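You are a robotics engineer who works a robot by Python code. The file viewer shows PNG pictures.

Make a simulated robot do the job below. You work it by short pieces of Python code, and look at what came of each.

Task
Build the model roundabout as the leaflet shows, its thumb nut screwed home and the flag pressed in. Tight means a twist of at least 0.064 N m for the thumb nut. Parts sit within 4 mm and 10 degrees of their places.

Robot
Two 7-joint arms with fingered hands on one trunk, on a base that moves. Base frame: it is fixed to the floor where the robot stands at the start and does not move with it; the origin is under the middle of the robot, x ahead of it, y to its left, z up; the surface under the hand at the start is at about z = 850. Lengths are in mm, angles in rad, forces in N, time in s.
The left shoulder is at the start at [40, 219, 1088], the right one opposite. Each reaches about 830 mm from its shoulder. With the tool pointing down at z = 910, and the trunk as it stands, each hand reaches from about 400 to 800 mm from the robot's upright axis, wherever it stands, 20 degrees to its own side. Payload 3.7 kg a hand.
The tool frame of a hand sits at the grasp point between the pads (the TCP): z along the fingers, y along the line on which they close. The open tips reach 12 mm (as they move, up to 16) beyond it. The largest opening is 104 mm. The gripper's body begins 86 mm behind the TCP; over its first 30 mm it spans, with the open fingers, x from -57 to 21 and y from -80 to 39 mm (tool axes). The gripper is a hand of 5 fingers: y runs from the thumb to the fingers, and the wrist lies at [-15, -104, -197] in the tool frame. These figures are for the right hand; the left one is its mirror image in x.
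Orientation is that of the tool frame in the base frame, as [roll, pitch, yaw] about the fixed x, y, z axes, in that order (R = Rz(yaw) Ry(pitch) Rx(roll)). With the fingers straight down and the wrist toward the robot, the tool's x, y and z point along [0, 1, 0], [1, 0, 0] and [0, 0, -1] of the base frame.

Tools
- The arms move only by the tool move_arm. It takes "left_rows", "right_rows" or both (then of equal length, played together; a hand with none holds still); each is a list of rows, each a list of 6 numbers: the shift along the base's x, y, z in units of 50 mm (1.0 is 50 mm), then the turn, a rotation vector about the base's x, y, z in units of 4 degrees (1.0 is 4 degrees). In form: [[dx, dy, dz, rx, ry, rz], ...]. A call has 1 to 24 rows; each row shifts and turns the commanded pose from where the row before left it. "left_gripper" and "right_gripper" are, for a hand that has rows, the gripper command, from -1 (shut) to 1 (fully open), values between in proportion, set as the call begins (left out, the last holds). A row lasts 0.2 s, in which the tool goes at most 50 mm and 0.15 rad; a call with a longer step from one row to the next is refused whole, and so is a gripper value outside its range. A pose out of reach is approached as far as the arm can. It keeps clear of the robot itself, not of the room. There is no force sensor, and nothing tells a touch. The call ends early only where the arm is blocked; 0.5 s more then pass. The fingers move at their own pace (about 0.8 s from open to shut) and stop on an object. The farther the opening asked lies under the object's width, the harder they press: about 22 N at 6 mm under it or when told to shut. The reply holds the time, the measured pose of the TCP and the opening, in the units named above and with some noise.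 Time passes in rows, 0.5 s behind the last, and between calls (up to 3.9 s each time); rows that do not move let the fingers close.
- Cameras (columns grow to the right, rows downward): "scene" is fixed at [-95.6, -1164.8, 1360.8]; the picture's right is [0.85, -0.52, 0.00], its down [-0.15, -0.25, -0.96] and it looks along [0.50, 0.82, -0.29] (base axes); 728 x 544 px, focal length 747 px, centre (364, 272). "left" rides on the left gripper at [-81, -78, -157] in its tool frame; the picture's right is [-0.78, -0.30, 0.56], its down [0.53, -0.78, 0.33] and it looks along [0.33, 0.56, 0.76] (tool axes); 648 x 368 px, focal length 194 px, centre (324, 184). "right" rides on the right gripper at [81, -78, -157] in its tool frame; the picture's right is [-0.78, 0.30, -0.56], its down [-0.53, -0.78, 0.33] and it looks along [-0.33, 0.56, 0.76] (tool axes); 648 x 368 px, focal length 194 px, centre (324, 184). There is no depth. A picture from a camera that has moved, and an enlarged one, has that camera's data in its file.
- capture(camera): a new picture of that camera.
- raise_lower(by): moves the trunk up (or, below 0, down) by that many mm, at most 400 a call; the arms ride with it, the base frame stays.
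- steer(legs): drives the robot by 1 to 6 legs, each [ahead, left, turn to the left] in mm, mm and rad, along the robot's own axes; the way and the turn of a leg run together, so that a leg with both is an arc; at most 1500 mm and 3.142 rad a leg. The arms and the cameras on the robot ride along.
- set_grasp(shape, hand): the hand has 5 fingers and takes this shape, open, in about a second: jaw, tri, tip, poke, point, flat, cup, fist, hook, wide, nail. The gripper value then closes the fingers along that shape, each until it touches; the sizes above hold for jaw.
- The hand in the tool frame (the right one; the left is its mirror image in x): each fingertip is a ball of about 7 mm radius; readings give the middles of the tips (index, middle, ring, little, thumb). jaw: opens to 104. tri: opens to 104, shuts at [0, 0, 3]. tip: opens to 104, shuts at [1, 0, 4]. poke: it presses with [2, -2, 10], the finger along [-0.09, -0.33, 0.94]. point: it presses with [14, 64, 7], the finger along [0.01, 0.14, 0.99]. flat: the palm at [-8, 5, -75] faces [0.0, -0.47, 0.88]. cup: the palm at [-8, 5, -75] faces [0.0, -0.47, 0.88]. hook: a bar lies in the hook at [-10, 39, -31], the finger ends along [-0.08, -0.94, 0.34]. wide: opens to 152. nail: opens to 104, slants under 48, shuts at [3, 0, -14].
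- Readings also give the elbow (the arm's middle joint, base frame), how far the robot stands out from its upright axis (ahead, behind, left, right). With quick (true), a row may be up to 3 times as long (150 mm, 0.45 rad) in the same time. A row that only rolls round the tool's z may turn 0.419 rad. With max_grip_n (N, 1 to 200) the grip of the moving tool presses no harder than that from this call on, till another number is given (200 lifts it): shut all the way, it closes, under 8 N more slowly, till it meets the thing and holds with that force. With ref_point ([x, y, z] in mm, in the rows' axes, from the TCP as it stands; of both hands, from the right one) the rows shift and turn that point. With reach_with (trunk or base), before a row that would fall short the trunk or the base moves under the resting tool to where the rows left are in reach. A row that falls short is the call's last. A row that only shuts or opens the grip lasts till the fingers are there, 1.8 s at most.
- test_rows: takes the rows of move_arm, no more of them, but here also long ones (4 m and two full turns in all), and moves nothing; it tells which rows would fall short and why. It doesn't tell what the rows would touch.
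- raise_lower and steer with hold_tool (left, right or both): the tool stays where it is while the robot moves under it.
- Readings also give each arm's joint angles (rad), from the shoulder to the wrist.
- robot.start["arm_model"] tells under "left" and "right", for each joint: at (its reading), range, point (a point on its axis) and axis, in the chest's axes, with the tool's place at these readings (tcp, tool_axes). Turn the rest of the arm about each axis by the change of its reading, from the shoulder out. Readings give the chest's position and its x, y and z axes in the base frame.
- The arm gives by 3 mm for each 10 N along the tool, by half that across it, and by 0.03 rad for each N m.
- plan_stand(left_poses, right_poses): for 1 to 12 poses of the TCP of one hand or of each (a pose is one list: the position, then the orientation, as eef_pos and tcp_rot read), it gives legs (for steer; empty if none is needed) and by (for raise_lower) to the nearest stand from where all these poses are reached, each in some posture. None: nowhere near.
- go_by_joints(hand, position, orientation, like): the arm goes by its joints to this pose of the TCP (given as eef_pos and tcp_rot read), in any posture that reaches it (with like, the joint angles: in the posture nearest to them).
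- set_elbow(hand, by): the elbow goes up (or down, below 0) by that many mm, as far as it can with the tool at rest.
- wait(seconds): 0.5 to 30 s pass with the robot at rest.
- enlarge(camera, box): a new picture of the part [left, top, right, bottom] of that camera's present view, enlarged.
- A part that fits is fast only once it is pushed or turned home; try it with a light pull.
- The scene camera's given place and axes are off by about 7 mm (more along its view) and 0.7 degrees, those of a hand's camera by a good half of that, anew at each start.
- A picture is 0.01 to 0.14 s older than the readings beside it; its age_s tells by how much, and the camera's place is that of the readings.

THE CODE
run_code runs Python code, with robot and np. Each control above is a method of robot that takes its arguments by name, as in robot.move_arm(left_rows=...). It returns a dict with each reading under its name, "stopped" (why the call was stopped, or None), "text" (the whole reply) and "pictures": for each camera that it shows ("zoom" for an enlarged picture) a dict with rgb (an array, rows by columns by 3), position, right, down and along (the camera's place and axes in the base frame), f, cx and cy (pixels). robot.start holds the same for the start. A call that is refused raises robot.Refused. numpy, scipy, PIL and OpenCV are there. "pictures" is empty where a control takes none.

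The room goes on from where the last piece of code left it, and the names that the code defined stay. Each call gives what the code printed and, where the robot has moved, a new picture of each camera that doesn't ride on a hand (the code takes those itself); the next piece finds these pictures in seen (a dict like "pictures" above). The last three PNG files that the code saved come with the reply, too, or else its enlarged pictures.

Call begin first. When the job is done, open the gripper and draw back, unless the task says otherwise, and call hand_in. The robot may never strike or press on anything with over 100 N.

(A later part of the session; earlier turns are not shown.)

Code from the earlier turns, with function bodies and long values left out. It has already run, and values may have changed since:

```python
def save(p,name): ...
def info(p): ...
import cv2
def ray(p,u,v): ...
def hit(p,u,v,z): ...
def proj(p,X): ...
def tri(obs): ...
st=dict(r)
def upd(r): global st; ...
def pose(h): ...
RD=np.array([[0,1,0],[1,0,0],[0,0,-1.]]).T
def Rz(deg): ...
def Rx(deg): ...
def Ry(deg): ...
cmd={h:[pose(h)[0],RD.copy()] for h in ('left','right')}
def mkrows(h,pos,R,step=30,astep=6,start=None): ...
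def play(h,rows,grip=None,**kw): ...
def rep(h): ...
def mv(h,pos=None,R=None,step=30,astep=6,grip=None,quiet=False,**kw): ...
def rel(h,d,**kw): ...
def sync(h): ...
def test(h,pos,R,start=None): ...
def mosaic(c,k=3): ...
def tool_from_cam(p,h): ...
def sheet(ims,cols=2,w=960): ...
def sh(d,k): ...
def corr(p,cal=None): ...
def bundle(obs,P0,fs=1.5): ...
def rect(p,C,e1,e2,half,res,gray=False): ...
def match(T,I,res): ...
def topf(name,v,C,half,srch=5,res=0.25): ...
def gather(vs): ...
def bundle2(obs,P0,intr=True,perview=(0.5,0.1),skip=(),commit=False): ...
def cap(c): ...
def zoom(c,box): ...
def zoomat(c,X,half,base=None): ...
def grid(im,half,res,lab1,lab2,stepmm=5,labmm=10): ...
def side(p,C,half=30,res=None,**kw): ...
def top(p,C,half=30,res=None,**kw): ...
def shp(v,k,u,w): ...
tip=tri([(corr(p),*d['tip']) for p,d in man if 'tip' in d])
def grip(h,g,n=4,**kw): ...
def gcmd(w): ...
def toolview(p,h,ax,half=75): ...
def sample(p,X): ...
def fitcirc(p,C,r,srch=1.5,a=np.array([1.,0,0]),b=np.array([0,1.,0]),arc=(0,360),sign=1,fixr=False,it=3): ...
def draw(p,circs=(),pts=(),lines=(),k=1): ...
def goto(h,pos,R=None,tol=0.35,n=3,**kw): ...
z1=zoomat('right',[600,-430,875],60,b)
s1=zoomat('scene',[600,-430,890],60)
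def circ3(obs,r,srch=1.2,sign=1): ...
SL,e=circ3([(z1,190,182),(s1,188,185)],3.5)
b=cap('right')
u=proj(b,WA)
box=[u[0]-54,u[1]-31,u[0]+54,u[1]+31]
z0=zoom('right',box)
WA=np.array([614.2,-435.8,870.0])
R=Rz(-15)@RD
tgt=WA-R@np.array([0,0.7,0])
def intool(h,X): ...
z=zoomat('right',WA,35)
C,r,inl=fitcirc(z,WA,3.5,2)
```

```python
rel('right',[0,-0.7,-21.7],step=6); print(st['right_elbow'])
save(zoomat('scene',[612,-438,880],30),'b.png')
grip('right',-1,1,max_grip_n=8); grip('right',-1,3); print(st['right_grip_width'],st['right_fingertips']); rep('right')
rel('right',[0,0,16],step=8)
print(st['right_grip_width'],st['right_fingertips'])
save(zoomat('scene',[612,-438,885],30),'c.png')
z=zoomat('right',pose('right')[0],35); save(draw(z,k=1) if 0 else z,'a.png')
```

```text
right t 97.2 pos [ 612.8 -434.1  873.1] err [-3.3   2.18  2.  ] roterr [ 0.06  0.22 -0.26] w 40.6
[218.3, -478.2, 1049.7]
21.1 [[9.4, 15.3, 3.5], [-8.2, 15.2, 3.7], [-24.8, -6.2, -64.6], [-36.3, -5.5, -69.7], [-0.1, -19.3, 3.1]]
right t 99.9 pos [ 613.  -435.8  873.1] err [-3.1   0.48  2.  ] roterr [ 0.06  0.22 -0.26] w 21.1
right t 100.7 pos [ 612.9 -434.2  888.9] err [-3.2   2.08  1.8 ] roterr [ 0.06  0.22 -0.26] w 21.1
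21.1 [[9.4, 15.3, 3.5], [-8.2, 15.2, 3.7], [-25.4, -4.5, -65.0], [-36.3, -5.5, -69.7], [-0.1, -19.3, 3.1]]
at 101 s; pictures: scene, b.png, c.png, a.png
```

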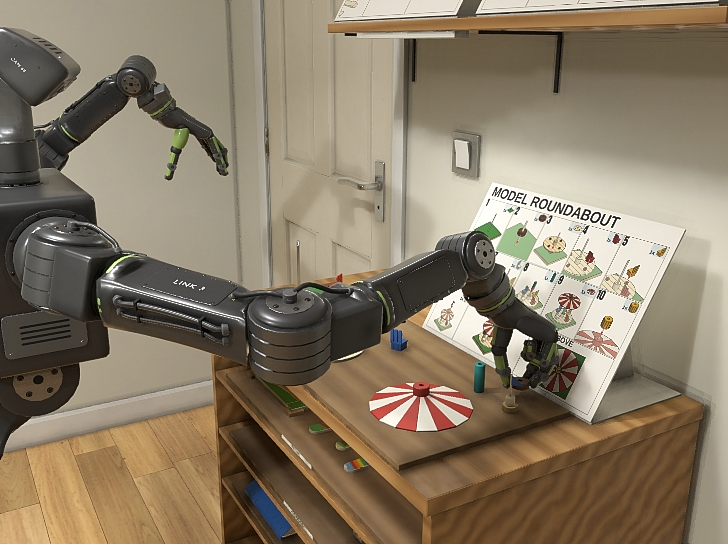

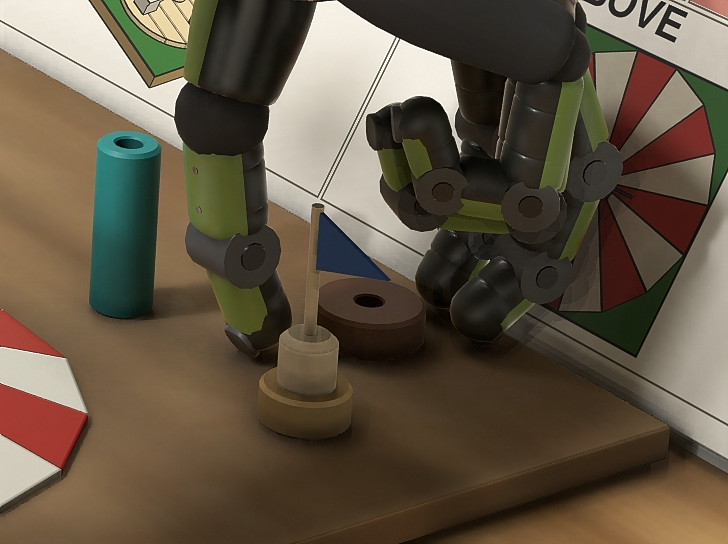

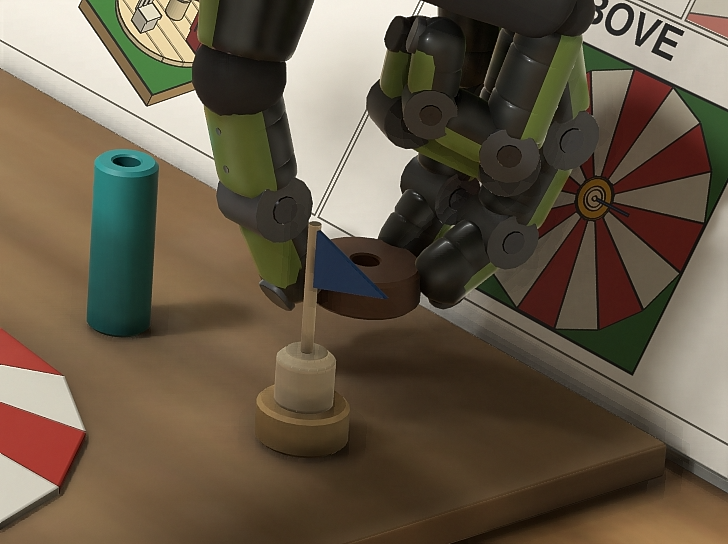

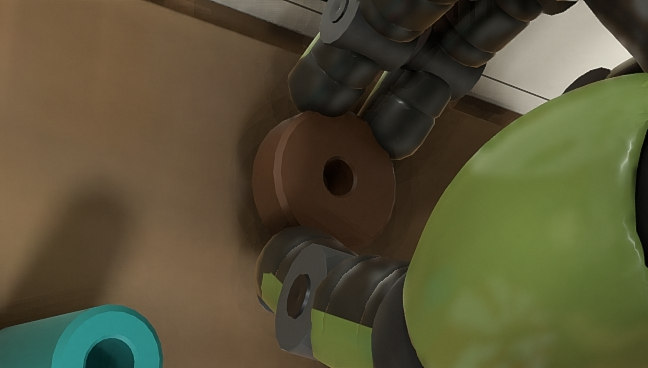

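```python
rel('right',[0,0,60],step=20)
goto('right',[570,-270,945],RD,tol=1,n=1)
goto('right',[570,-270,880],RD,tol=1,n=1,step=15)
rel('right',[0,0,873.0-pose('right')[0][2]],step=4)
grip('right',gcmd(42),1); print(st['right_grip_width'],st['right_fingertips'])
rel('right',[0,0,50],step=12)
z=zoomat('right',[570,-270,870],35)
C,r,inl=fitcirc(z,[569,-270,870],3.5,2.5); print(C,r,inl); WA=C
save({'rgb':draw(z,[(C,3.5),(C,13)],k=2)},'a.png')
upd(robot.set_grasp(shape='tip',hand='right')); grip('right',gcmd(42),1); print(st['right_grip_width'],st['right_fingertips'])
RT=Rx(28)@RD
print(RT)
print(test('right',[570,-270,873],RT))
print(test('right',[516,95,1010],RT))
print(test('right',[516,95,886],RT))
```

```text
right t 101.7 pos [ 615.  -434.9  948.8] err [-1.1   1.38  1.7 ] roterr [ 0.06  0.22 -0.26] w 21.1
right t 104.0 at [ 569.9 -271.5  945.9] err [-0.1 -1.5  0.9] roterr [ 0.23 -0.03 -0.22] w 19.8
right t 105.9 at [ 570.9 -271.1  880.5] err [ 0.9 -1.1  0.5] roterr [-0.4  -0.15 -0.16] w 19.8
right t 106.7 pos [ 570.7 -270.8  873.4] err [-0.4   1.38  2.4 ] roterr [-0.22 -0.08 -0.18] w 20.0
42.7 [[9.0, 27.7, 3.5], [-9.3, 28.0, 3.9], [-24.6, -6.5, -56.1], [-35.7, -8.0, -61.9], [-0.9, -30.2, 2.1]]
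right t 109.6 pos [ 570.7 -270.1  924. ] err [-0.4   2.08  3.  ] roterr [-0.22 -0.08 -0.24] w 42.7
[ 568.07 -271.17  870.  ] 3.54976852887686 0.8222222222222222
41.8 [[0.2, 29.5, 4.2], [-8.3, -4.4, -47.6], [-24.3, -6.9, -54.8], [-37.2, -7.9, -60.6], [0.6, -28.2, 3.4]]
[[ 0.    1.    0.  ]
 [ 0.88  0.    0.47]
 [ 0.47  0.   -0.88]]
every row is in reach
right fingertips at the last pose, as now bent (base frame): [[597.0, -266.0, 872.0], [565.0, -297.0, 913.0], [562.0, -316.0, 912.0], [561.0, -330.0, 912.0], [540.0, -267.0, 873.0]]
every row is in reach
right fingertips at the last pose, as now bent (base frame): [[542.0, 99.0, 1009.0], [510.0, 68.0, 1050.0], [507.0, 49.0, 1049.0], [506.0, 36.0, 1049.0], [485.0, 98.0, 1010.0]]
every row is in reach
right fingertips at the last pose, as now bent (base frame): [[542.0, 99.0, 885.0], [510.0, 68.0, 926.0], [507.0, 49.0, 925.0], [506.0, 36.0, 925.0], [485.0, 98.0, 886.0]]
at 112 s; pictures: scene, a.png
```

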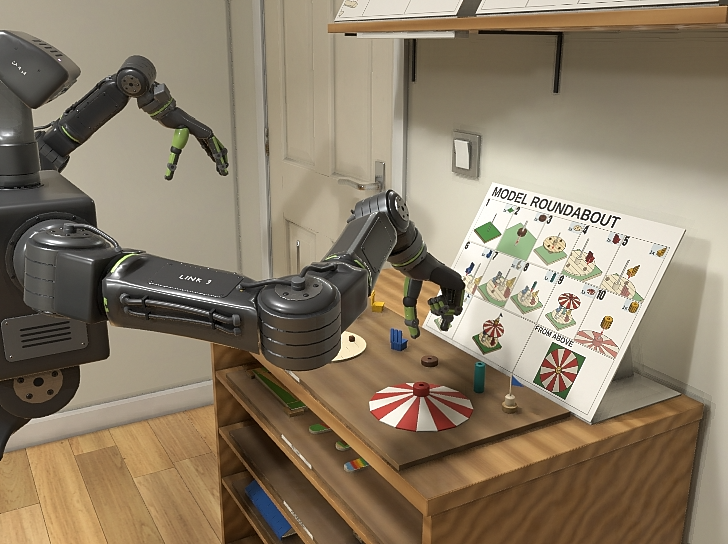

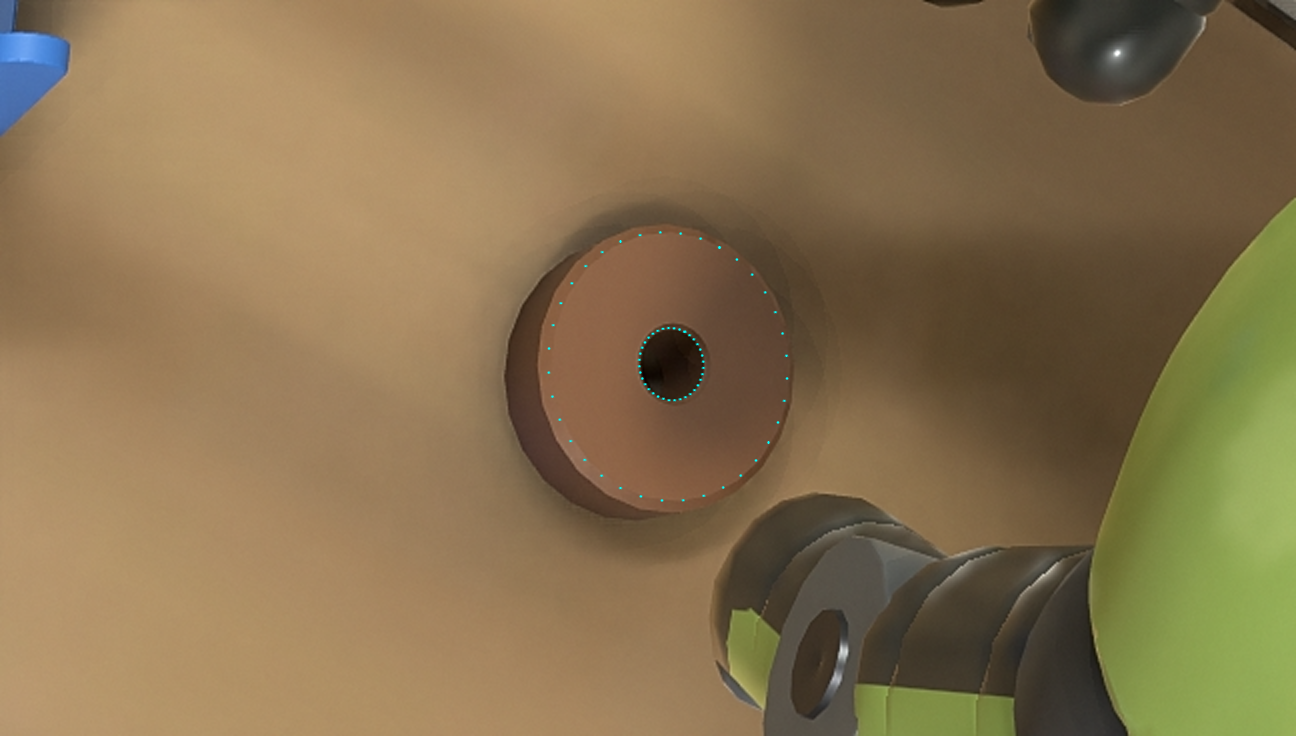

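```python
def tips(h):
    p,R=pose(h); return p+np.array(st[h+'_fingertips'])@R.T
tgt=WA-RT@np.array([0,0,3.7])
goto('right',[tgt[0],tgt[1],900],RT,tol=0.8,n=1)
goto('right',[tgt[0],tgt[1],880],RT,tol=0.8,n=1,step=8)
z=zoomat('right',WA,35); C,r,inl=fitcirc(z,WA,3.5,2); t=tips('right'); print(C,r,inl,'pinch mid',(t[0]+t[4])/2,t[0],t[4],st['right_elbow'],st['right_joint angles'])
save({'rgb':draw(z,[(C,3.5),(C,13)],k=2)},'a.png'); save(zoomat('scene',WA+[0,0,15],50),'b.png')
```

```text
right t 114.2 at [ 568.6 -271.9  900.9] err [0.53 1.01 0.9 ] roterr [-0.04  0.13  0.14] w 41.0
right t 115.9 at [ 570.8 -272.7  878.7] err [ 2.73  0.21 -1.3 ] roterr [-0.21  0.18  0.05] w 41.0
[ 568.66 -272.48  870.  ] 3.6283743904090477 0.7666666666666667 pinch mid [ 571.44 -270.57  875.52] [ 600.29 -270.54  874.98] [ 542.59 -270.61  876.06] [196.7, -492.6, 1028.3] [1.155, 1.082, -1.114, 1.593, -1.667, 0.878, -2.548]
at 116 s; pictures: scene, a.png, b.png
```

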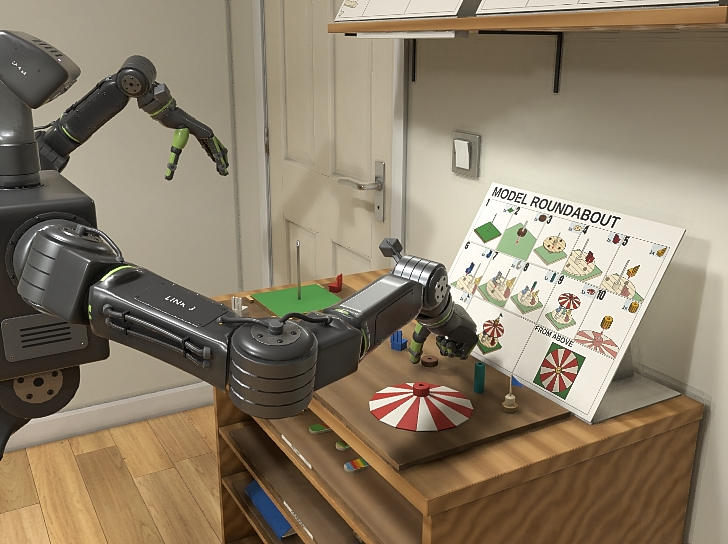

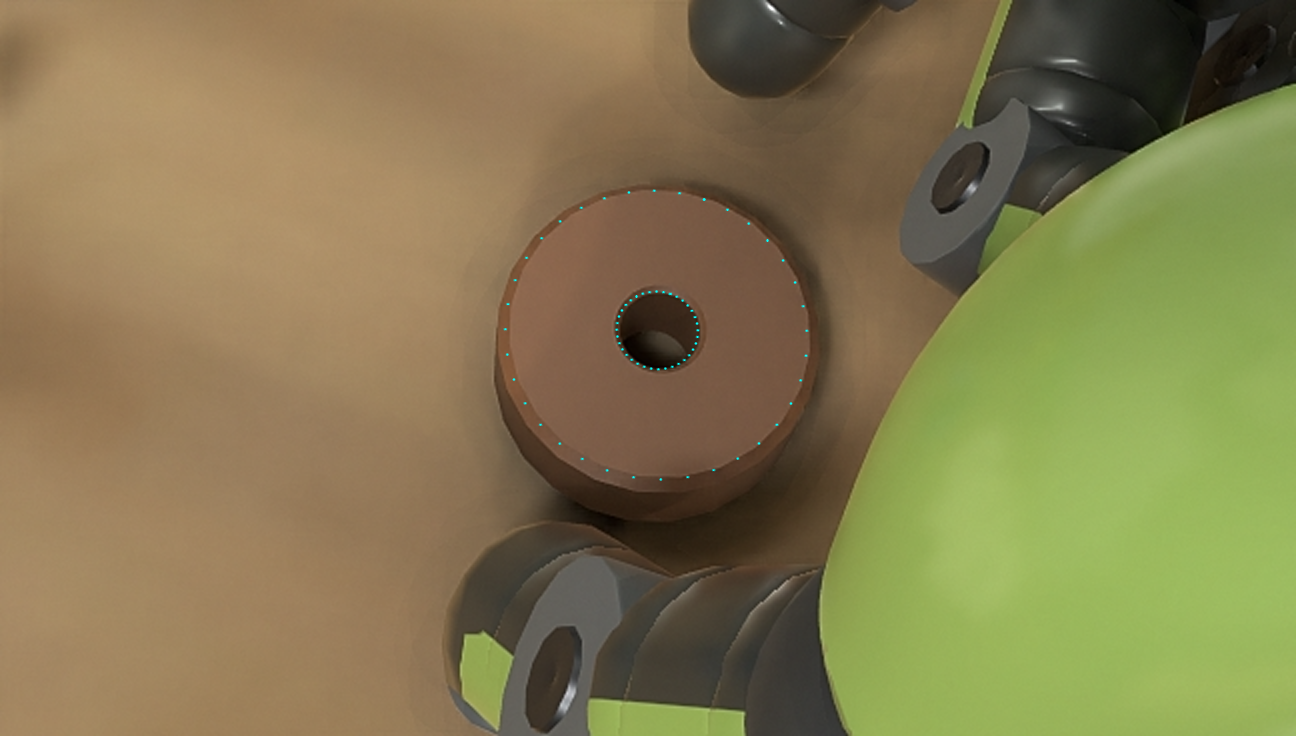

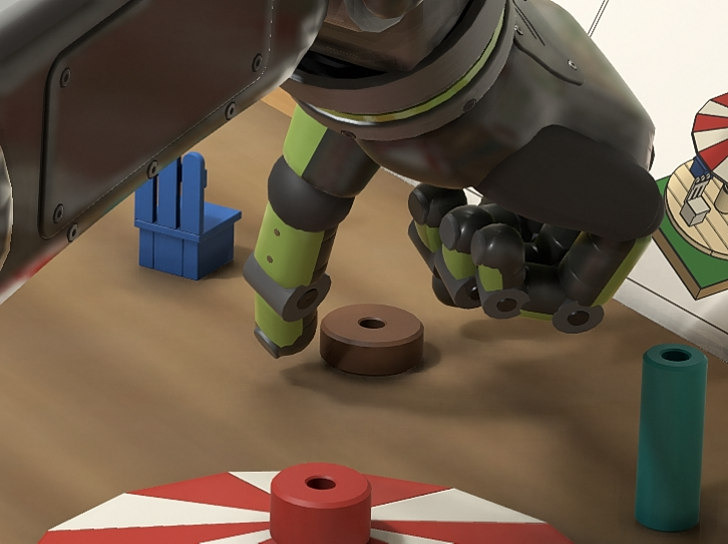

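```python
def drawballs(im,p,X,r=7,k=1):
    for x in X:
        d=x-p['position']; d/=np.linalg.norm(d); a=np.cross(d,[0.3,0.2,1]); a/=np.linalg.norm(a); b=np.cross(d,a)
        th=np.linspace(0,2*np.pi,31); uv=proj(p,x+r*(np.cos(th)[:,None]*a+np.sin(th)[:,None]*b))*k-0.5
        for u in uv: cv2.circle(im,tuple(int(v*16) for v in u),12,(255,80,255),-1,cv2.LINE_AA,4)
    return im
rel('right',[-2.2,-1.6,-6.0],step=3)
z=zoomat('right',WA,40); C,r,inl=fitcirc(z,C,3.5,1); t=tips('right'); print(C,r,inl,'pinch mid',(t[0]+t[4])/2,t[0],t[4])
save({'rgb':drawballs(draw(z,[(C,3.5),(C,13)],k=2),z,t[[0,4]],k=2)},'a.png')
s=zoomat('scene',WA+[0,0,5],30); save({'rgb':drawballs(draw(s,[(C,3.5)],k=2),s,t[[0,4]],k=2)},'b.png')
```

```text
right t 117.0 pos [ 566.6 -275.8  873.8] err [-1.76  0.8   2.  ] roterr [-0.2   0.41  0.09] w 41.0
[ 569.  -270.9  870. ] 3.6337066516790006 0.7888888888888889 pinch mid [ 567.24 -273.67  870.62] [ 596.09 -273.64  870.08] [ 538.39 -273.71  871.16]
at 117 s; pictures: scene, a.png, b.png
```

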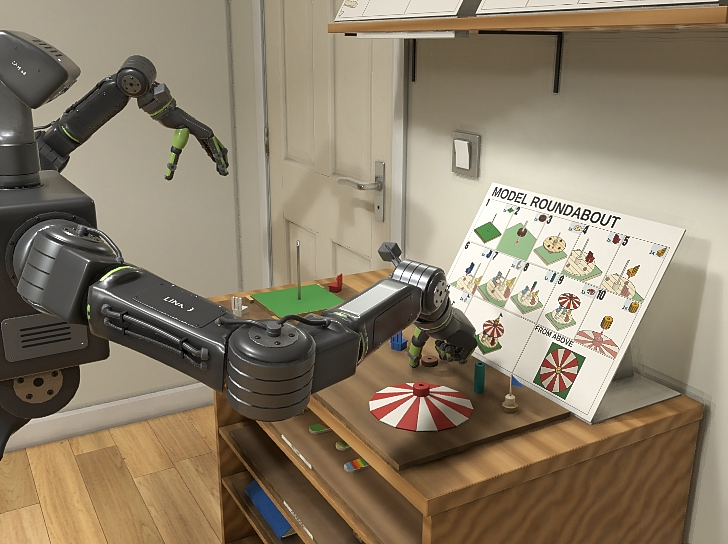

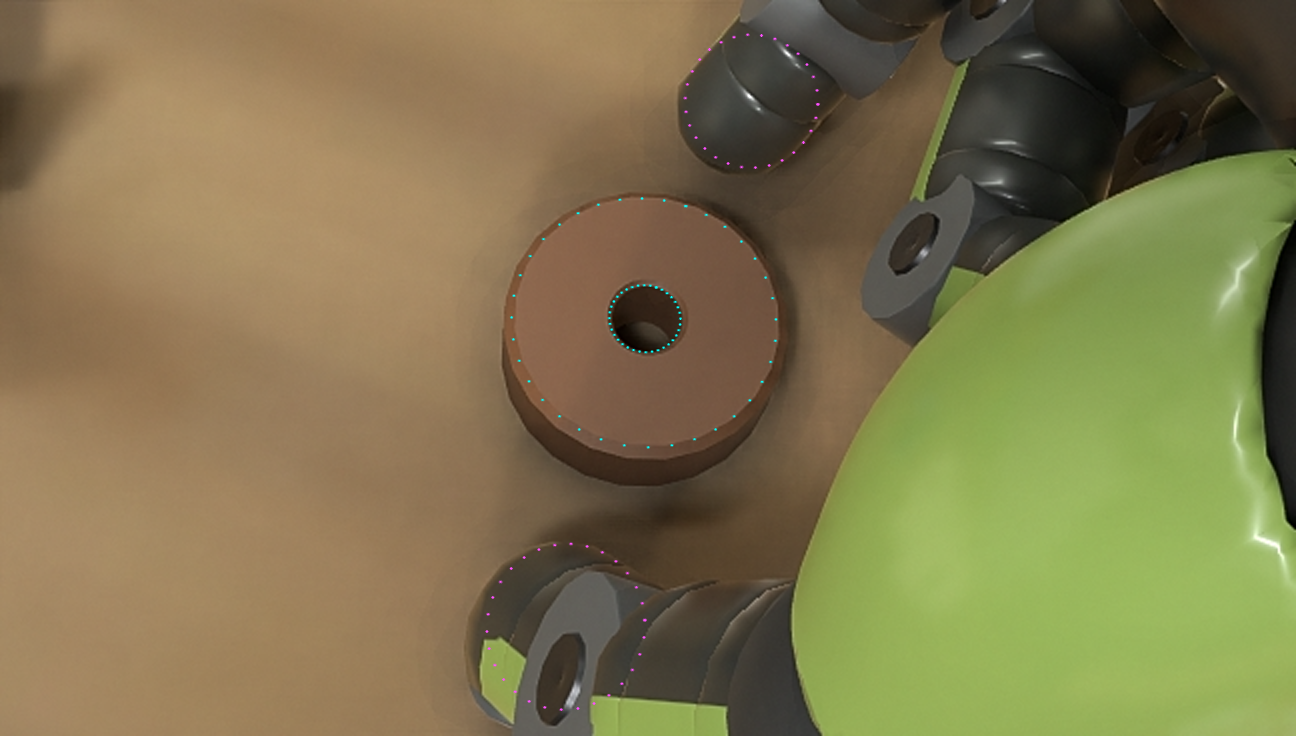

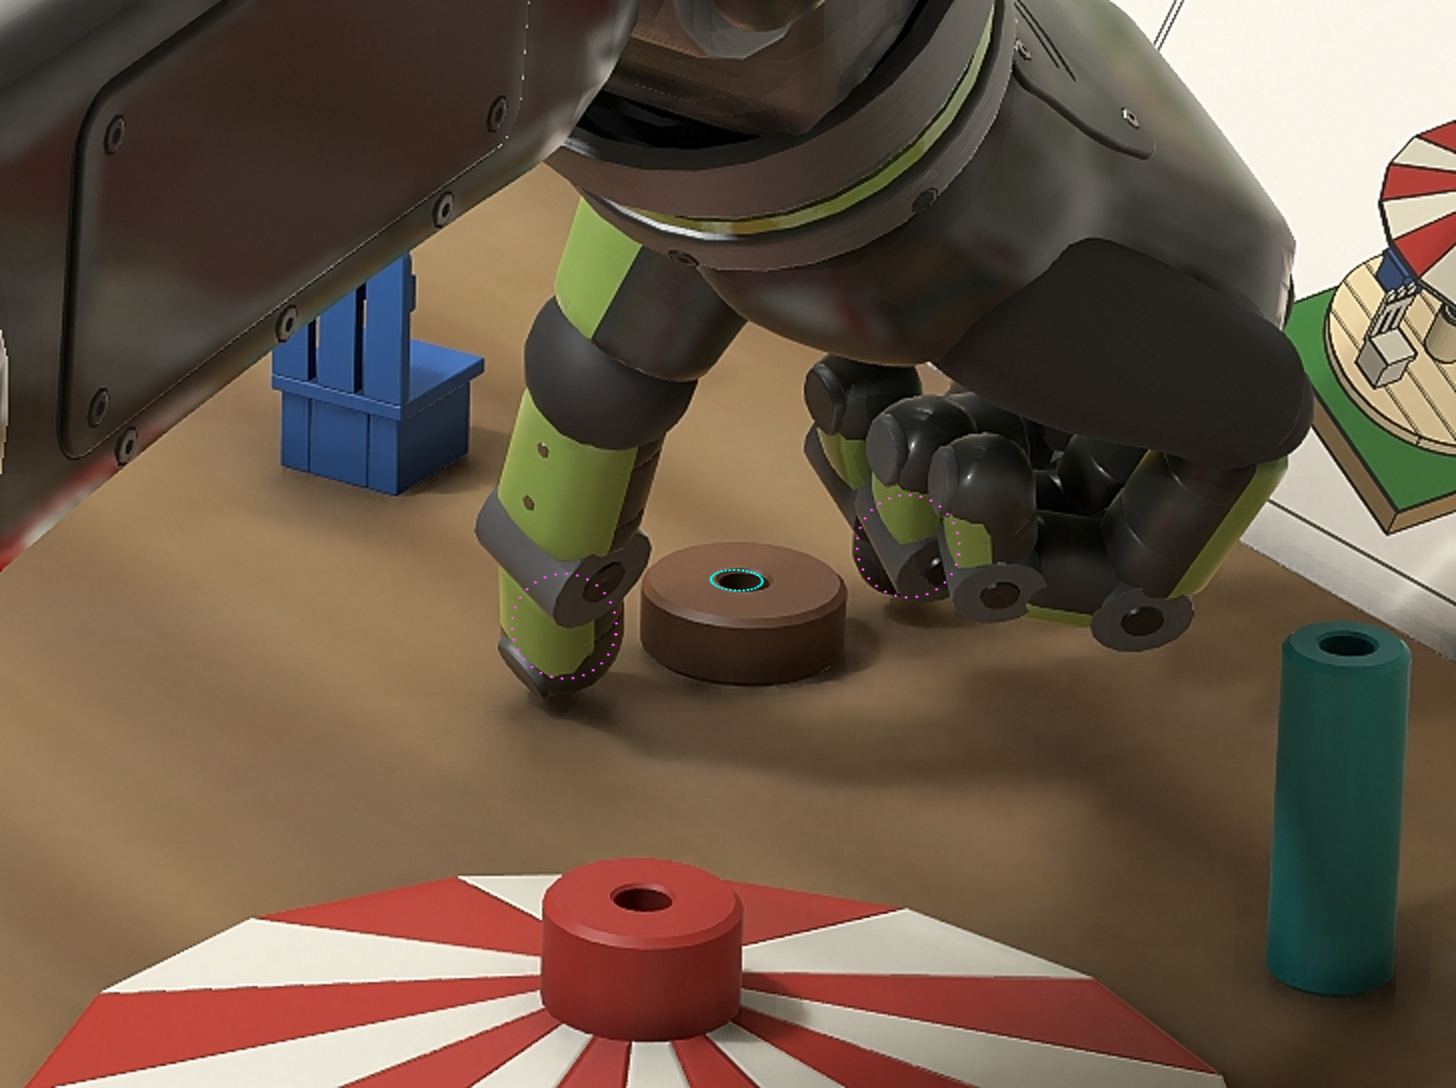

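```python
def rows_path(h,pts,step=10):
    rows=[]; s=(cmd[h][0].copy(),cmd[h][1].copy())
    for q in pts:
        stp=step
        if isinstance(q,tuple): q,stp=q
        rr,p_,R_=mkrows(h,q,None,stp,6,s); rows+=rr; s=(p_,R_)
    return rows
WAt=np.array([568.7,-271.4,870])
def meas():
    p=pose('right')[0]; z=zoomat('right',WAt,30,last); C,r,inl=fitcirc(z,WAt,3.55,2.0,fixr=True)
    true=p-(C-WAt); print('read-cmd',p-cmd['right'][0],'cam-cmd',true-cmd['right'][0],round(inl,2),'cmd',cmd['right'][0],np.array(st['right_joint angles'])*1000)
base0=cmd['right'][0]+[1,2,3]
for i in range(4):
    play('right',rows_path('right',[base0+[0,0,20],base0],5)); last=cap('right'); meas()
for d in ([1,0,0],[0,1,0]):
    b1=base0+d
    play('right',rows_path('right',[b1+[0,0,20],b1],5)); last=cap('right'); meas()
mv('right',base0+[0,0,30],quiet=True); last=cap('right'); meas()
for i in range(6):
    rel('right',[0,0,-5],step=2.5,quiet=True); last=cap('right'); meas()
save(last,'a.png')
```

```text
read-cmd [-2.46  1.5   3.2 ] cam-cmd [-3.05  2.15  3.2 ] 0.8 cmd [ 569.36 -274.6   874.8 ] [ 1143.  1087. -1110.  1604. -1674.   873. -2543.]
read-cmd [-1.96  2.4   2.2 ] cam-cmd [-2.39  2.5   2.2 ] 0.78 cmd [ 569.36 -274.6   874.8 ] [ 1140.  1086. -1105.  1600. -1674.   873. -2546.]
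read-cmd [-1.76  3.2   2.  ] cam-cmd [-2.07  3.31  2.  ] 0.78 cmd [ 569.36 -274.6   874.8 ] [ 1136.  1084. -1100.  1602. -1677.   874. -2545.]
read-cmd [-2.16  3.1   1.9 ] cam-cmd [-2.44  3.19  1.9 ] 0.78 cmd [ 569.36 -274.6   874.8 ] [ 1161.  1091. -1134.  1604. -1667.   862. -2541.]
read-cmd [-0.26  1.5   1.2 ] cam-cmd [-0.1   0.99  1.2 ] 0.82 cmd [ 570.36 -274.6   874.8 ] [ 1157.  1086. -1129.  1595. -1665.   866. -2548.]
read-cmd [-1.56  2.4   2.9 ] cam-cmd [-1.77  1.87  2.9 ] 0.77 cmd [ 569.36 -273.6   874.8 ] [ 1154.  1086. -1126.  1606. -1674.   867. -2536.]
read-cmd [-2.06  0.9   3.  ] cam-cmd [-1.95  0.94  3.  ] 0.93 cmd [ 569.36 -274.6   904.8 ] [ 1206.  1094. -1100.  1611. -1651.   937. -2529.]
read-cmd [-2.76  1.3   2.2 ] cam-cmd [-2.04  0.91  2.2 ] 0.87 cmd [ 569.36 -274.6   899.8 ] [ 1196.  1093. -1103.  1611. -1655.   925. -2531.]
read-cmd [-2.76 -0.2   3.5 ] cam-cmd [-1.83  0.17  3.5 ] 0.77 cmd [ 569.36 -274.6   894.8 ] [ 1187.  1093. -1105.  1609. -1656.   915. -2534.]
read-cmd [-3.06  1.5   1.2 ] cam-cmd [-2.97  2.65  1.2 ] 0.76 cmd [ 569.36 -274.6   889.8 ] [ 1176.  1091. -1108.  1609. -1662.   902. -2536.]
read-cmd [-2.06  1.2   1.5 ] cam-cmd [-1.82  2.46  1.5 ] 0.8 cmd [ 569.36 -274.6   884.8 ] [ 1166.  1091. -1110.  1606. -1663.   892. -2539.]
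read-cmd [-1.66  0.5   1.9 ] cam-cmd [-1.68  1.13  1.9 ] 0.74 cmd [ 569.36 -274.6   879.8 ] [ 1157.  1089. -1114.  1602. -1667.   880. -2543.]
read-cmd [0.24 2.   1.8 ] cam-cmd [0.43 1.27 1.8 ] 0.79 cmd [ 569.36 -274.6   874.8 ] [ 1147.  1086. -1115.  1597. -1670.   869. -2548.]
at 134 s; pictures: scene, a.png
```

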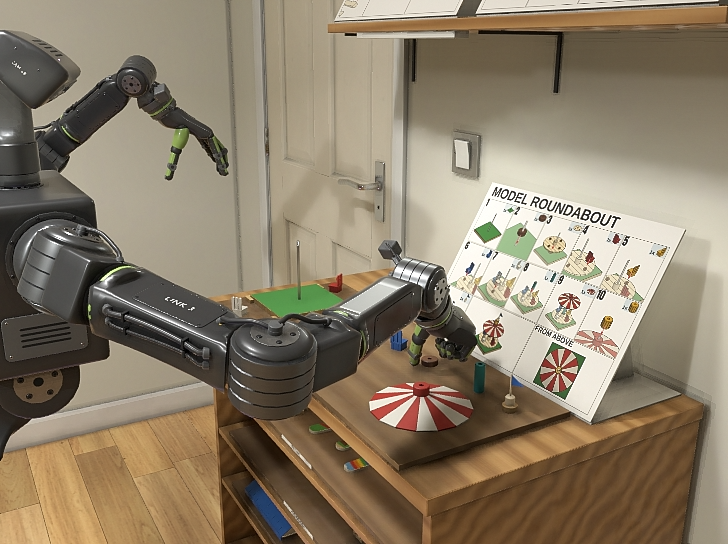

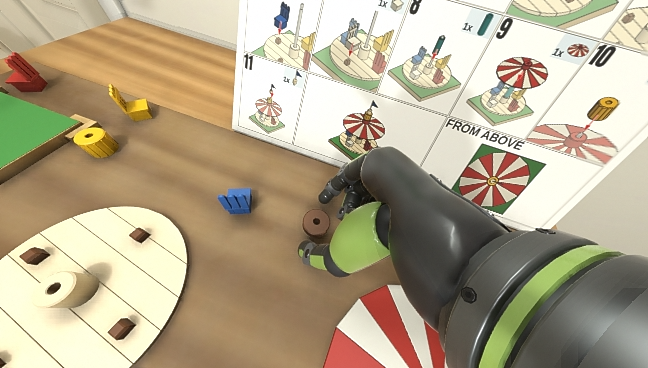

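```python
cmd['right'][0]=cmd['right'][0]+np.array([-1.5,1.3,2.1]); cmd['left'][0]=cmd['left'][0]+np.array([-0.6,1.6,-0.1])
for i in range(4):
    mv('right',[568.3+0.01*i,-273.5,872.5+0.3*(i%2)],step=3,quiet=True)
    z=zoomat('right',WAt,30); C,r,inl=fitcirc(z,WAt,3.55,2,fixr=True); t=tips('right'); e=(t[0]+t[4])/2-C; print(e,inl,pose('right')[0])
    if abs(e[1])<0.9 and e[2]<0.3: break
else: print('not settled')
if abs(e[1])<1.2:
    grip('right',-1,1,max_grip_n=8); grip('right',-1,3); print(st['right_grip_width'],st['right_fingertips'])
    rel('right',[0,0,24],step=8); print(st['right_grip_width'],st['right_fingertips'])
z=zoomat('right',pose('right')[0],30); save(z,'a.png'); save(zoomat('scene',pose('right')[0],30),'b.png')
```

```text
[-0.82  0.48  0.86] 0.8111111111111111 [ 568.  -273.6  873.7]
[-1.22 -0.39  0.71] 0.8333333333333334 [ 567.6 -273.8  873.3]
[-1.71  0.79  0.81] 0.7777777777777778 [ 567.9 -274.   873.4]
[-0.4  -1.78  0.8 ] 0.7888888888888889 [ 567.6 -275.   873.6]
not settled
at 137 s; pictures: scene, a.png, b.png
```

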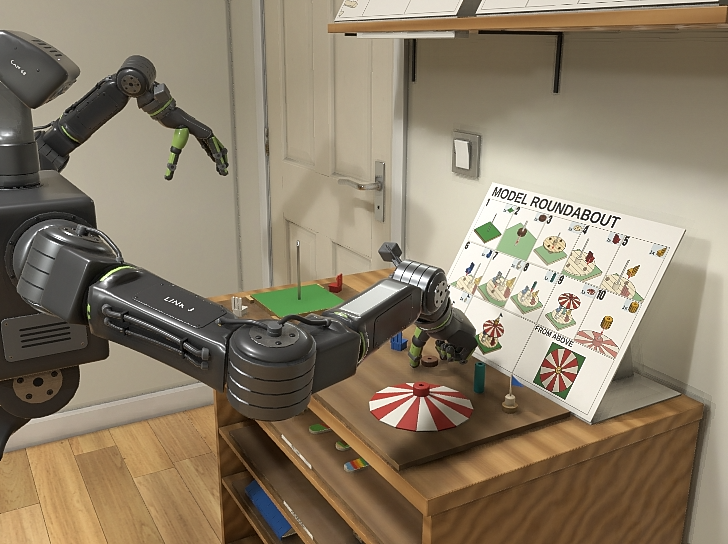

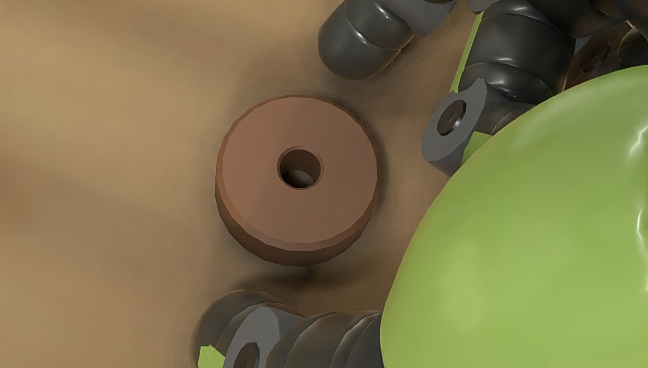

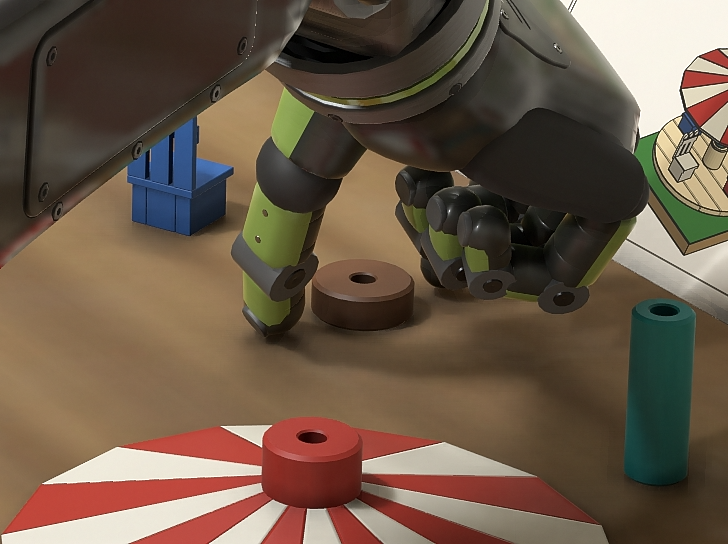

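```python
for i in range(5):
    mv('right',[568.5+0.01*i,-273.2,872.9+0.2*(i%2)],step=3,quiet=True)
    z=zoomat('right',WAt,30); C,r,inl=fitcirc(z,WAt,3.55,2,fixr=True); t=tips('right'); e=(t[0]+t[4])/2-C; print(e,inl,pose('right')[0])
    if abs(e[1])<0.7: break
if abs(e[1])<1.2:
    grip('right',-1,1,max_grip_n=7); grip('right',-1,3); print(st['right_grip_width'],st['right_fingertips'])
    rel('right',[0,0,24],step=8); print(st['right_grip_width'],st['right_fingertips'])
z=zoomat('right',pose('right')[0],30); save(z,'a.png'); save(zoomat('scene',pose('right')[0],30),'b.png')
```

```text
[-0.54 -1.76  0.79] 0.8333333333333334 [ 567.5 -275.   873.6]
[-0.65 -0.34  0.6 ] 0.8333333333333334 [ 567.6 -274.3  873.4]
22.0 [[1.4, 15.0, 4.5], [-8.2, -2.7, -58.0], [-24.1, -5.9, -65.5], [-36.2, -7.3, -69.8], [0.1, -21.0, 2.9]]
right t 140.9 pos [ 568.5 -273.4  897.9] err [-0.01 -0.2   0.8 ] roterr [ 0.15 -0.16  0.13] w 22.0
22.0 [[1.4, 15.0, 4.5], [-8.8, -2.8, -59.0], [-24.6, -4.1, -65.0], [-36.2, -4.6, -70.9], [0.1, -21.0, 2.9]]
at 141 s; pictures: scene, a.png, b.png
```

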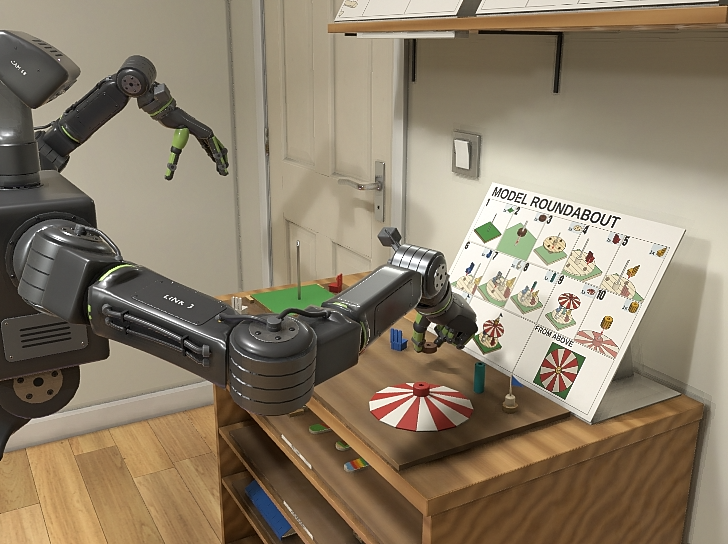

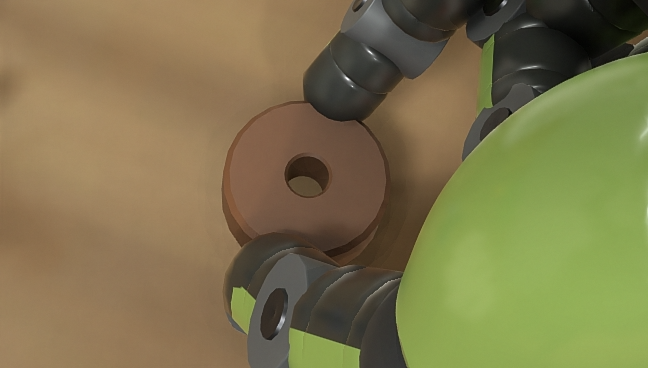

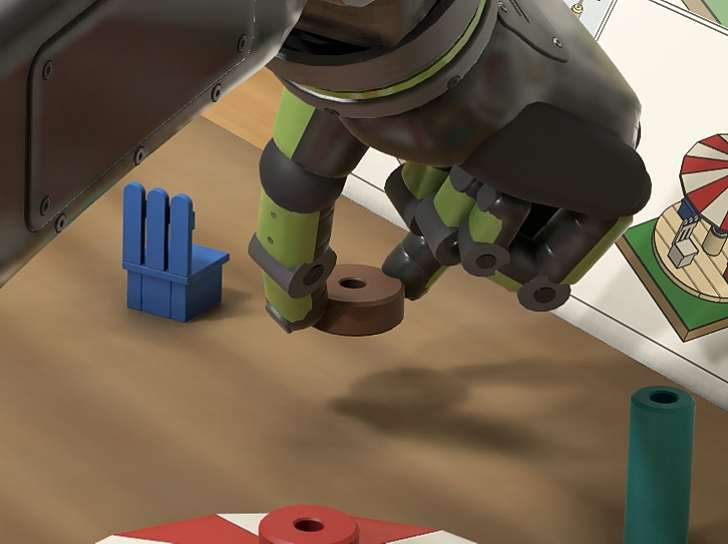

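```python
s=zoomat('scene',pose('right')[0],30); z=zoomat('right',pose('right')[0],30)
Wh,e=circ3([(z,307,175),(s,353,283)],3.55); print(Wh,e); Wtool=intool('right',Wh); print('in tool',Wtool, 'offset',Wh-pose('right')[0])
PT=tip[0].copy()
s=zoomat('scene',PT,30); save({'rgb':np.hstack([side(s,PT-[0,0,8],18),side(zoomat('scene',[PT[0],PT[1],875],30),[PT[0],PT[1],875],18)])},'a.png')
CAMT={'left':np.array([-81,-78,-157.]),'right':np.array([81,-78,-157.])}
AX={'left':np.array([[-0.78,-0.30,0.56],[0.53,-0.78,0.33],[0.33,0.56,0.76]]),'right':np.array([[-0.78,0.30,-0.56],[-0.53,-0.78,0.33],[-0.33,0.56,0.76]])}
def obs_search(tgt,azs,els,dists,keep=130,zmin=935,n=8):
    out=[]
    for az in azs:
      for el in els:
        for dist in dists:
          Cc=np.array(tgt)+dist*np.array([np.cos(np.radians(az))*np.cos(np.radians(el)),np.sin(np.radians(az))*np.cos(np.radians(el)),np.sin(np.radians(el))])
          for yaw in range(-90,31,10):
            for pit in range(0,71,10):
              for rol in (-30,-15,0,15,30):
                R=Rz(yaw)@Ry(-pit)@Rx(rol)@RD; T=Cc-R@CAMT['left']; d=AX['left']@(R.T@(np.array(tgt)-Cc))
                if d[2]<=0: continue
                u,v=324+194*d[0]/d[2],184+194*d[1]/d[2]
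                if not(370<u<540 and 60<v<270): continue
                hp=T+np.array([[0,0,-10],[58,40,-20],[-25,40,-20],[0,-55,-20],[58,0,-70]])@R.T
                if hp[:,2].min()<zmin or np.linalg.norm(hp[:,:2]-np.array(tgt)[:2],axis=1).min()<keep: continue
                w=T+R@np.array([15,-104,-197.]); dd=np.linalg.norm(w-[40,219,1088])
                if not 330<dd<560: continue
                out.append((np.hypot(u-420,v-170)/100+abs(rol)/30+abs(dd-450)/100+el/20+dist/100,az,el,dist,yaw,pit,rol,T,R,round(u),round(v),round(dd)))
    out.sort(key=lambda a:a[0]); return out[:n]
cand=obs_search([516,95,960],[100,115,130],[15,25],[220,260,300])
for c in cand: print(c[:8],c[9:],test('left',c[7],c[8]).split('\n')[0][:90])
```

```text
right [ 567.91 -270.88  894.08] 3.69 0.81
    scene [ 567.1  -270.79  894.08] 3.29 0.64
[ 567.57 -270.72  894.08] [0.35, 0.35]
in tool [ 0.56 -0.95  4.63] offset [-0.93  2.68 -3.82]
(np.float64(3.9370220562242326), 115, 15, 260, -50, 50, 0, array([581.45, 244.14, 986.13])) (460, 147, 463) every row is in reach
(np.float64(3.9828656826202544), 115, 15, 220, -40, 50, 0, array([608.8 , 240.11, 975.77])) (510, 122, 451) every row is in reach
(np.float64(4.008901721383518), 115, 15, 300, -60, 50, 0, array([548.89, 250.55, 996.48])) (421, 168, 474) every row is in reach
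(np.float64(4.047532199730919), 115, 15, 260, -50, 40, 0, array([575.19, 251.6 , 957.16])) (435, 115, 462) every row is in reach
(np.float64(4.1766963053788775), 115, 15, 260, -50, 60, 0, array([ 584.38,  240.64, 1016.34])) (488, 181, 464) every row is in reach
(np.float64(4.306786614781867), 115, 15, 260, -40, 50, -15, array([573.74, 234.19, 976.09])) (449, 166, 466) every row is in reach
(np.float64(4.318797884119331), 115, 15, 220, -30, 50, -15, array([602.93, 228.98, 965.74])) (499, 151, 456) every row is in reach
(np.float64(4.348837610154915), 115, 15, 300, -50, 50, 0, array([565.12, 279.15, 996.48])) (460, 147, 464) every row is in reach
at 141 s; pictures: scene, a.png
```

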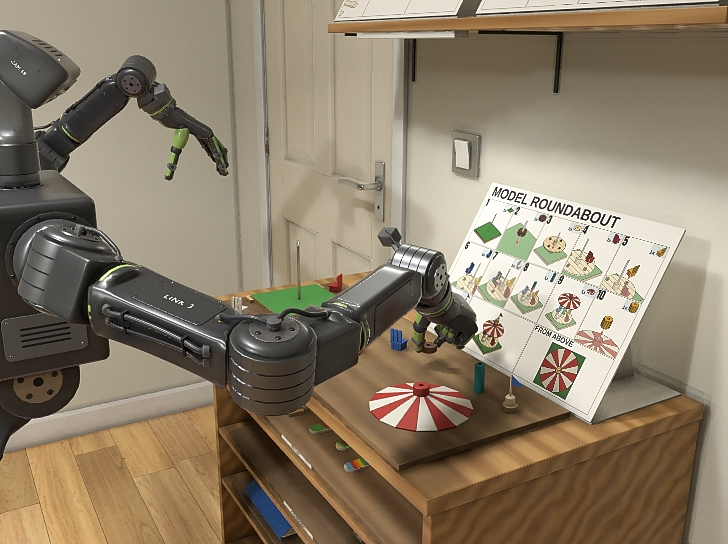

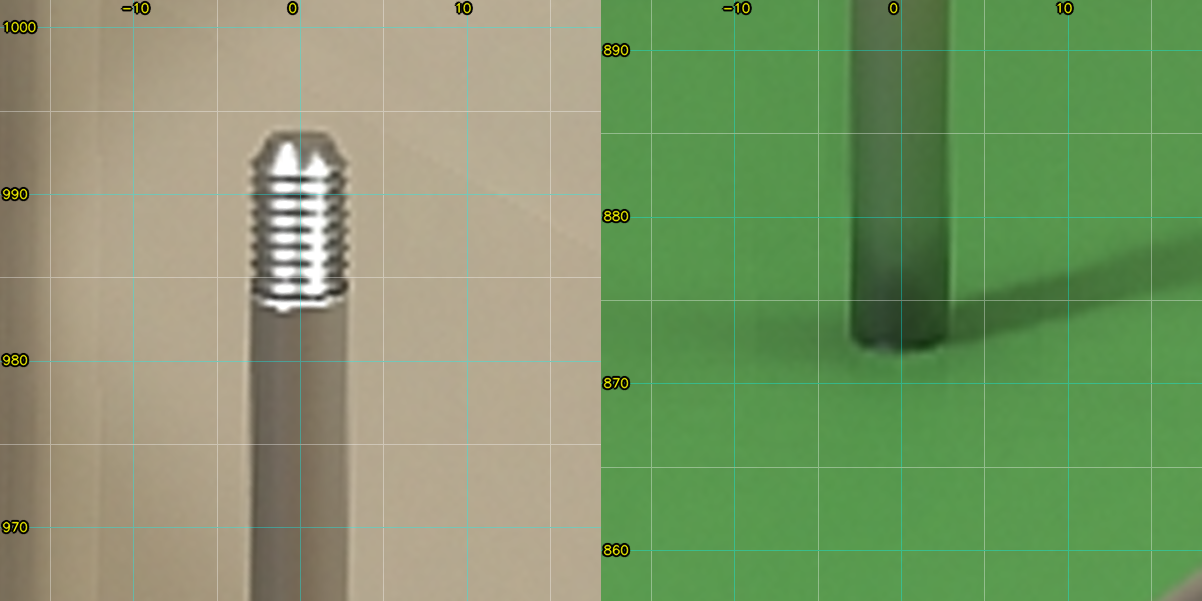

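```python
upd(robot.set_grasp(shape='fist',hand='left'))
LOBS=(np.array([575.,255,995]),Rz(-50)@Ry(-50)@RD)
mv('left',[500,300,1060],LOBS[1]); mv('left',*LOBS); print(st['left_elbow'],st['left_joint angles'])
rel('right',[0,0,130],step=25)
PT=np.array([515.6,95.2,993.])
mv('right',[516,45,1028],step=25); print(st['right_elbow'],st['right_joint angles'],st['right_grip_width'])
l=cap('left'); save(l,'c.png')
l=zoomat('left',[516,80,1000],40); z=zoomat('right',[516,75,1000],40); s=zoomat('scene',[516,80,1000],40)
save(sheet([draw(l,pts=[PT]),draw(z,pts=[PT])],2,900),'a.png')
```

```text
left t 146.6 pos [ 500.5  301.6 1060.4] err [0.5 1.6 0.4] roterr [-0.17 -0.06  0.28] w 0.0
left t 148.0 pos [573.1 253.2 994.4] err [-1.9 -1.8 -0.6] roterr [-0.17 -0.06  0.28] w 0.0
[187.3, 424.5, 898.0] [0.581, 0.707, -0.024, 1.587, 1.792, -1.007, -0.826]
right t 149.6 pos [ 568.  -272.2 1028.2] err [-0.51  1.    1.1 ] roterr [ 0.15 -0.11  0.16] w 22.6
right t 152.8 pos [ 514.7   46.3 1029.9] err [-1.3  1.3  1.9] roterr [ 0.09 -0.01  0.1 ] w 20.8
[337.9, -327.4, 1091.8] [1.555, 0.407, -1.206, 1.789, -2.077, 1.363, -1.63] 20.8
at 153 s; pictures: scene, c.png, a.png
```

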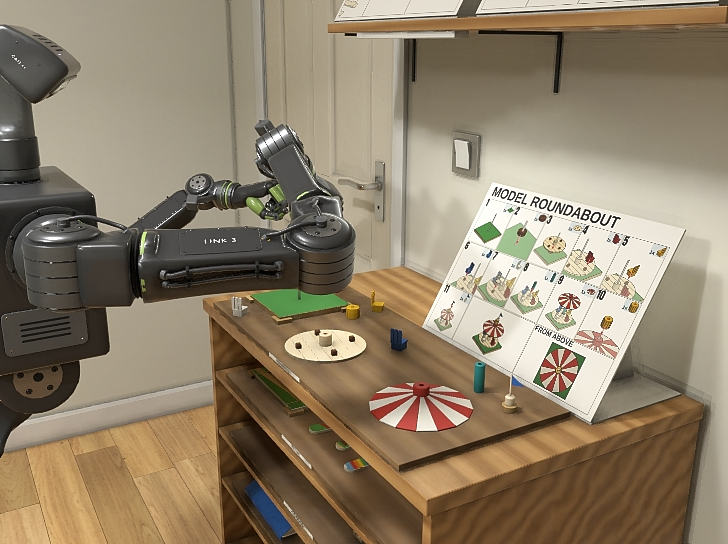

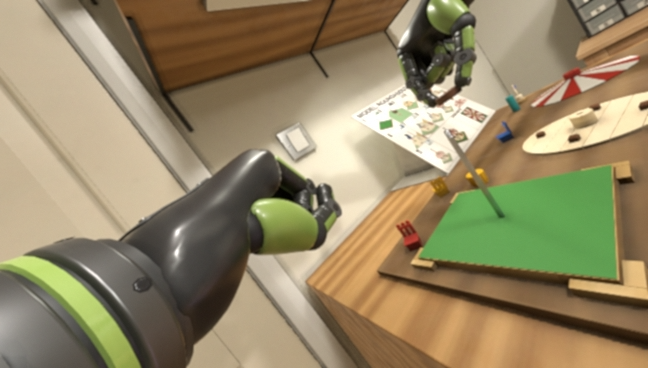

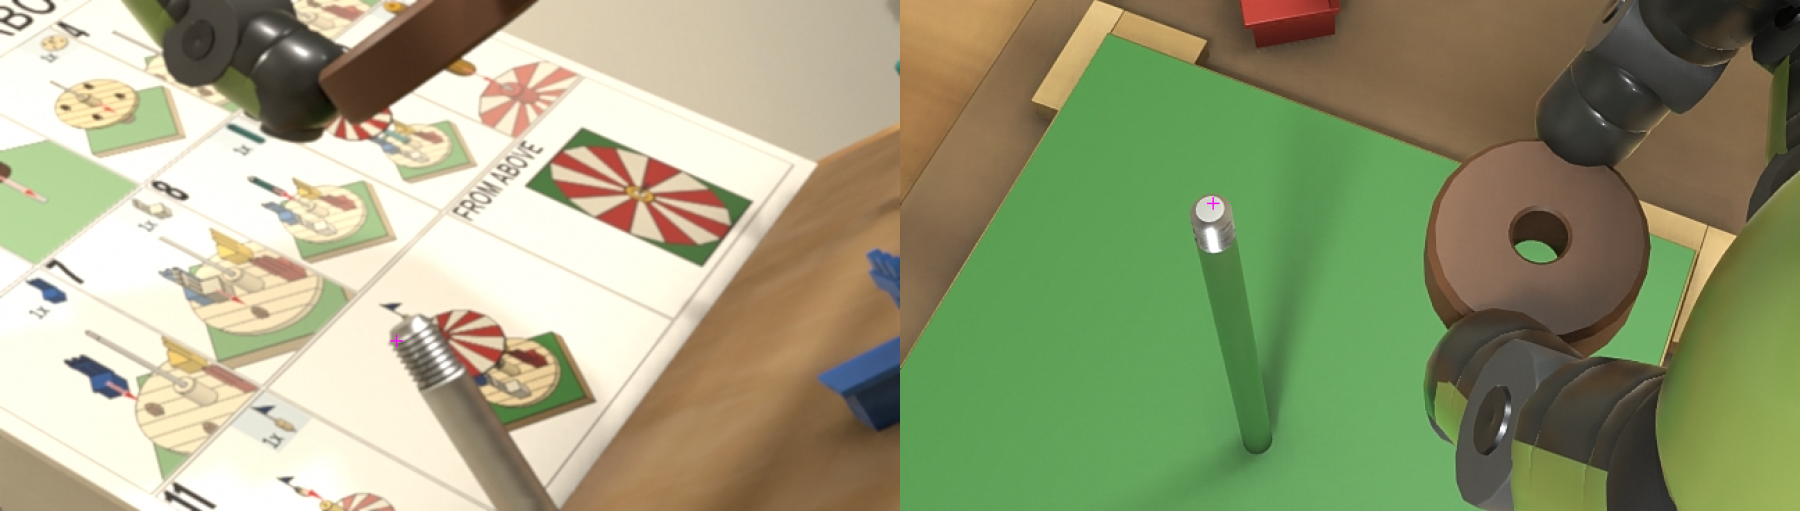

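```python
k=648/900
Ct,r,inl=fitcirc(z,hit(z,(1210-900)*k,209*k,993),1.9,0.8,sign=-1); print('tip',Ct,r,inl)
Cf,r,inl=fitcirc(z,hit(z,(1256-900)*k,440*k,872.8),3,1.0,arc=(100,260),fixr=True); print('foot',Cf,r,inl)
p,R=pose('right'); Wp=p+R@Wtool
Cw,r,inl=fitcirc(z,Wp,3.55,1.5,arc=(-90,90),fixr=True); print('washer',Wp,Cw,r,inl)
C13,r,inl=fitcirc(z,Cw,13.3,1.2,arc=(20,140),sign=0,fixr=True); print(C13,inl)
l1=zoomat('left',[516,70,1005],55)
save({'rgb':np.hstack([side(l1,Ct,22),side(l1,Cw,22),side(zoomat('left',Cf,30),Cf,22)])},'a.png')
save({'rgb':draw(z,[(Ct,1.9),(Cf,3),(Cw,3.55),(Cw,13),(Cw-[0,0,10],3.55)],k=2)},'b.png')
```

```text
tip [514.75  95.25 993.  ] 1.9911773498739211 1.0
foot [514.65  95.08 872.8 ] 3 0.95
washer [ 513.76   48.97 1026.08] [ 513.36   48.05 1026.08] 3.55 0.7111111111111111
[ 512.69   48.57 1026.08] 0.6666666666666666
at 153 s; pictures: a.png, b.png
```

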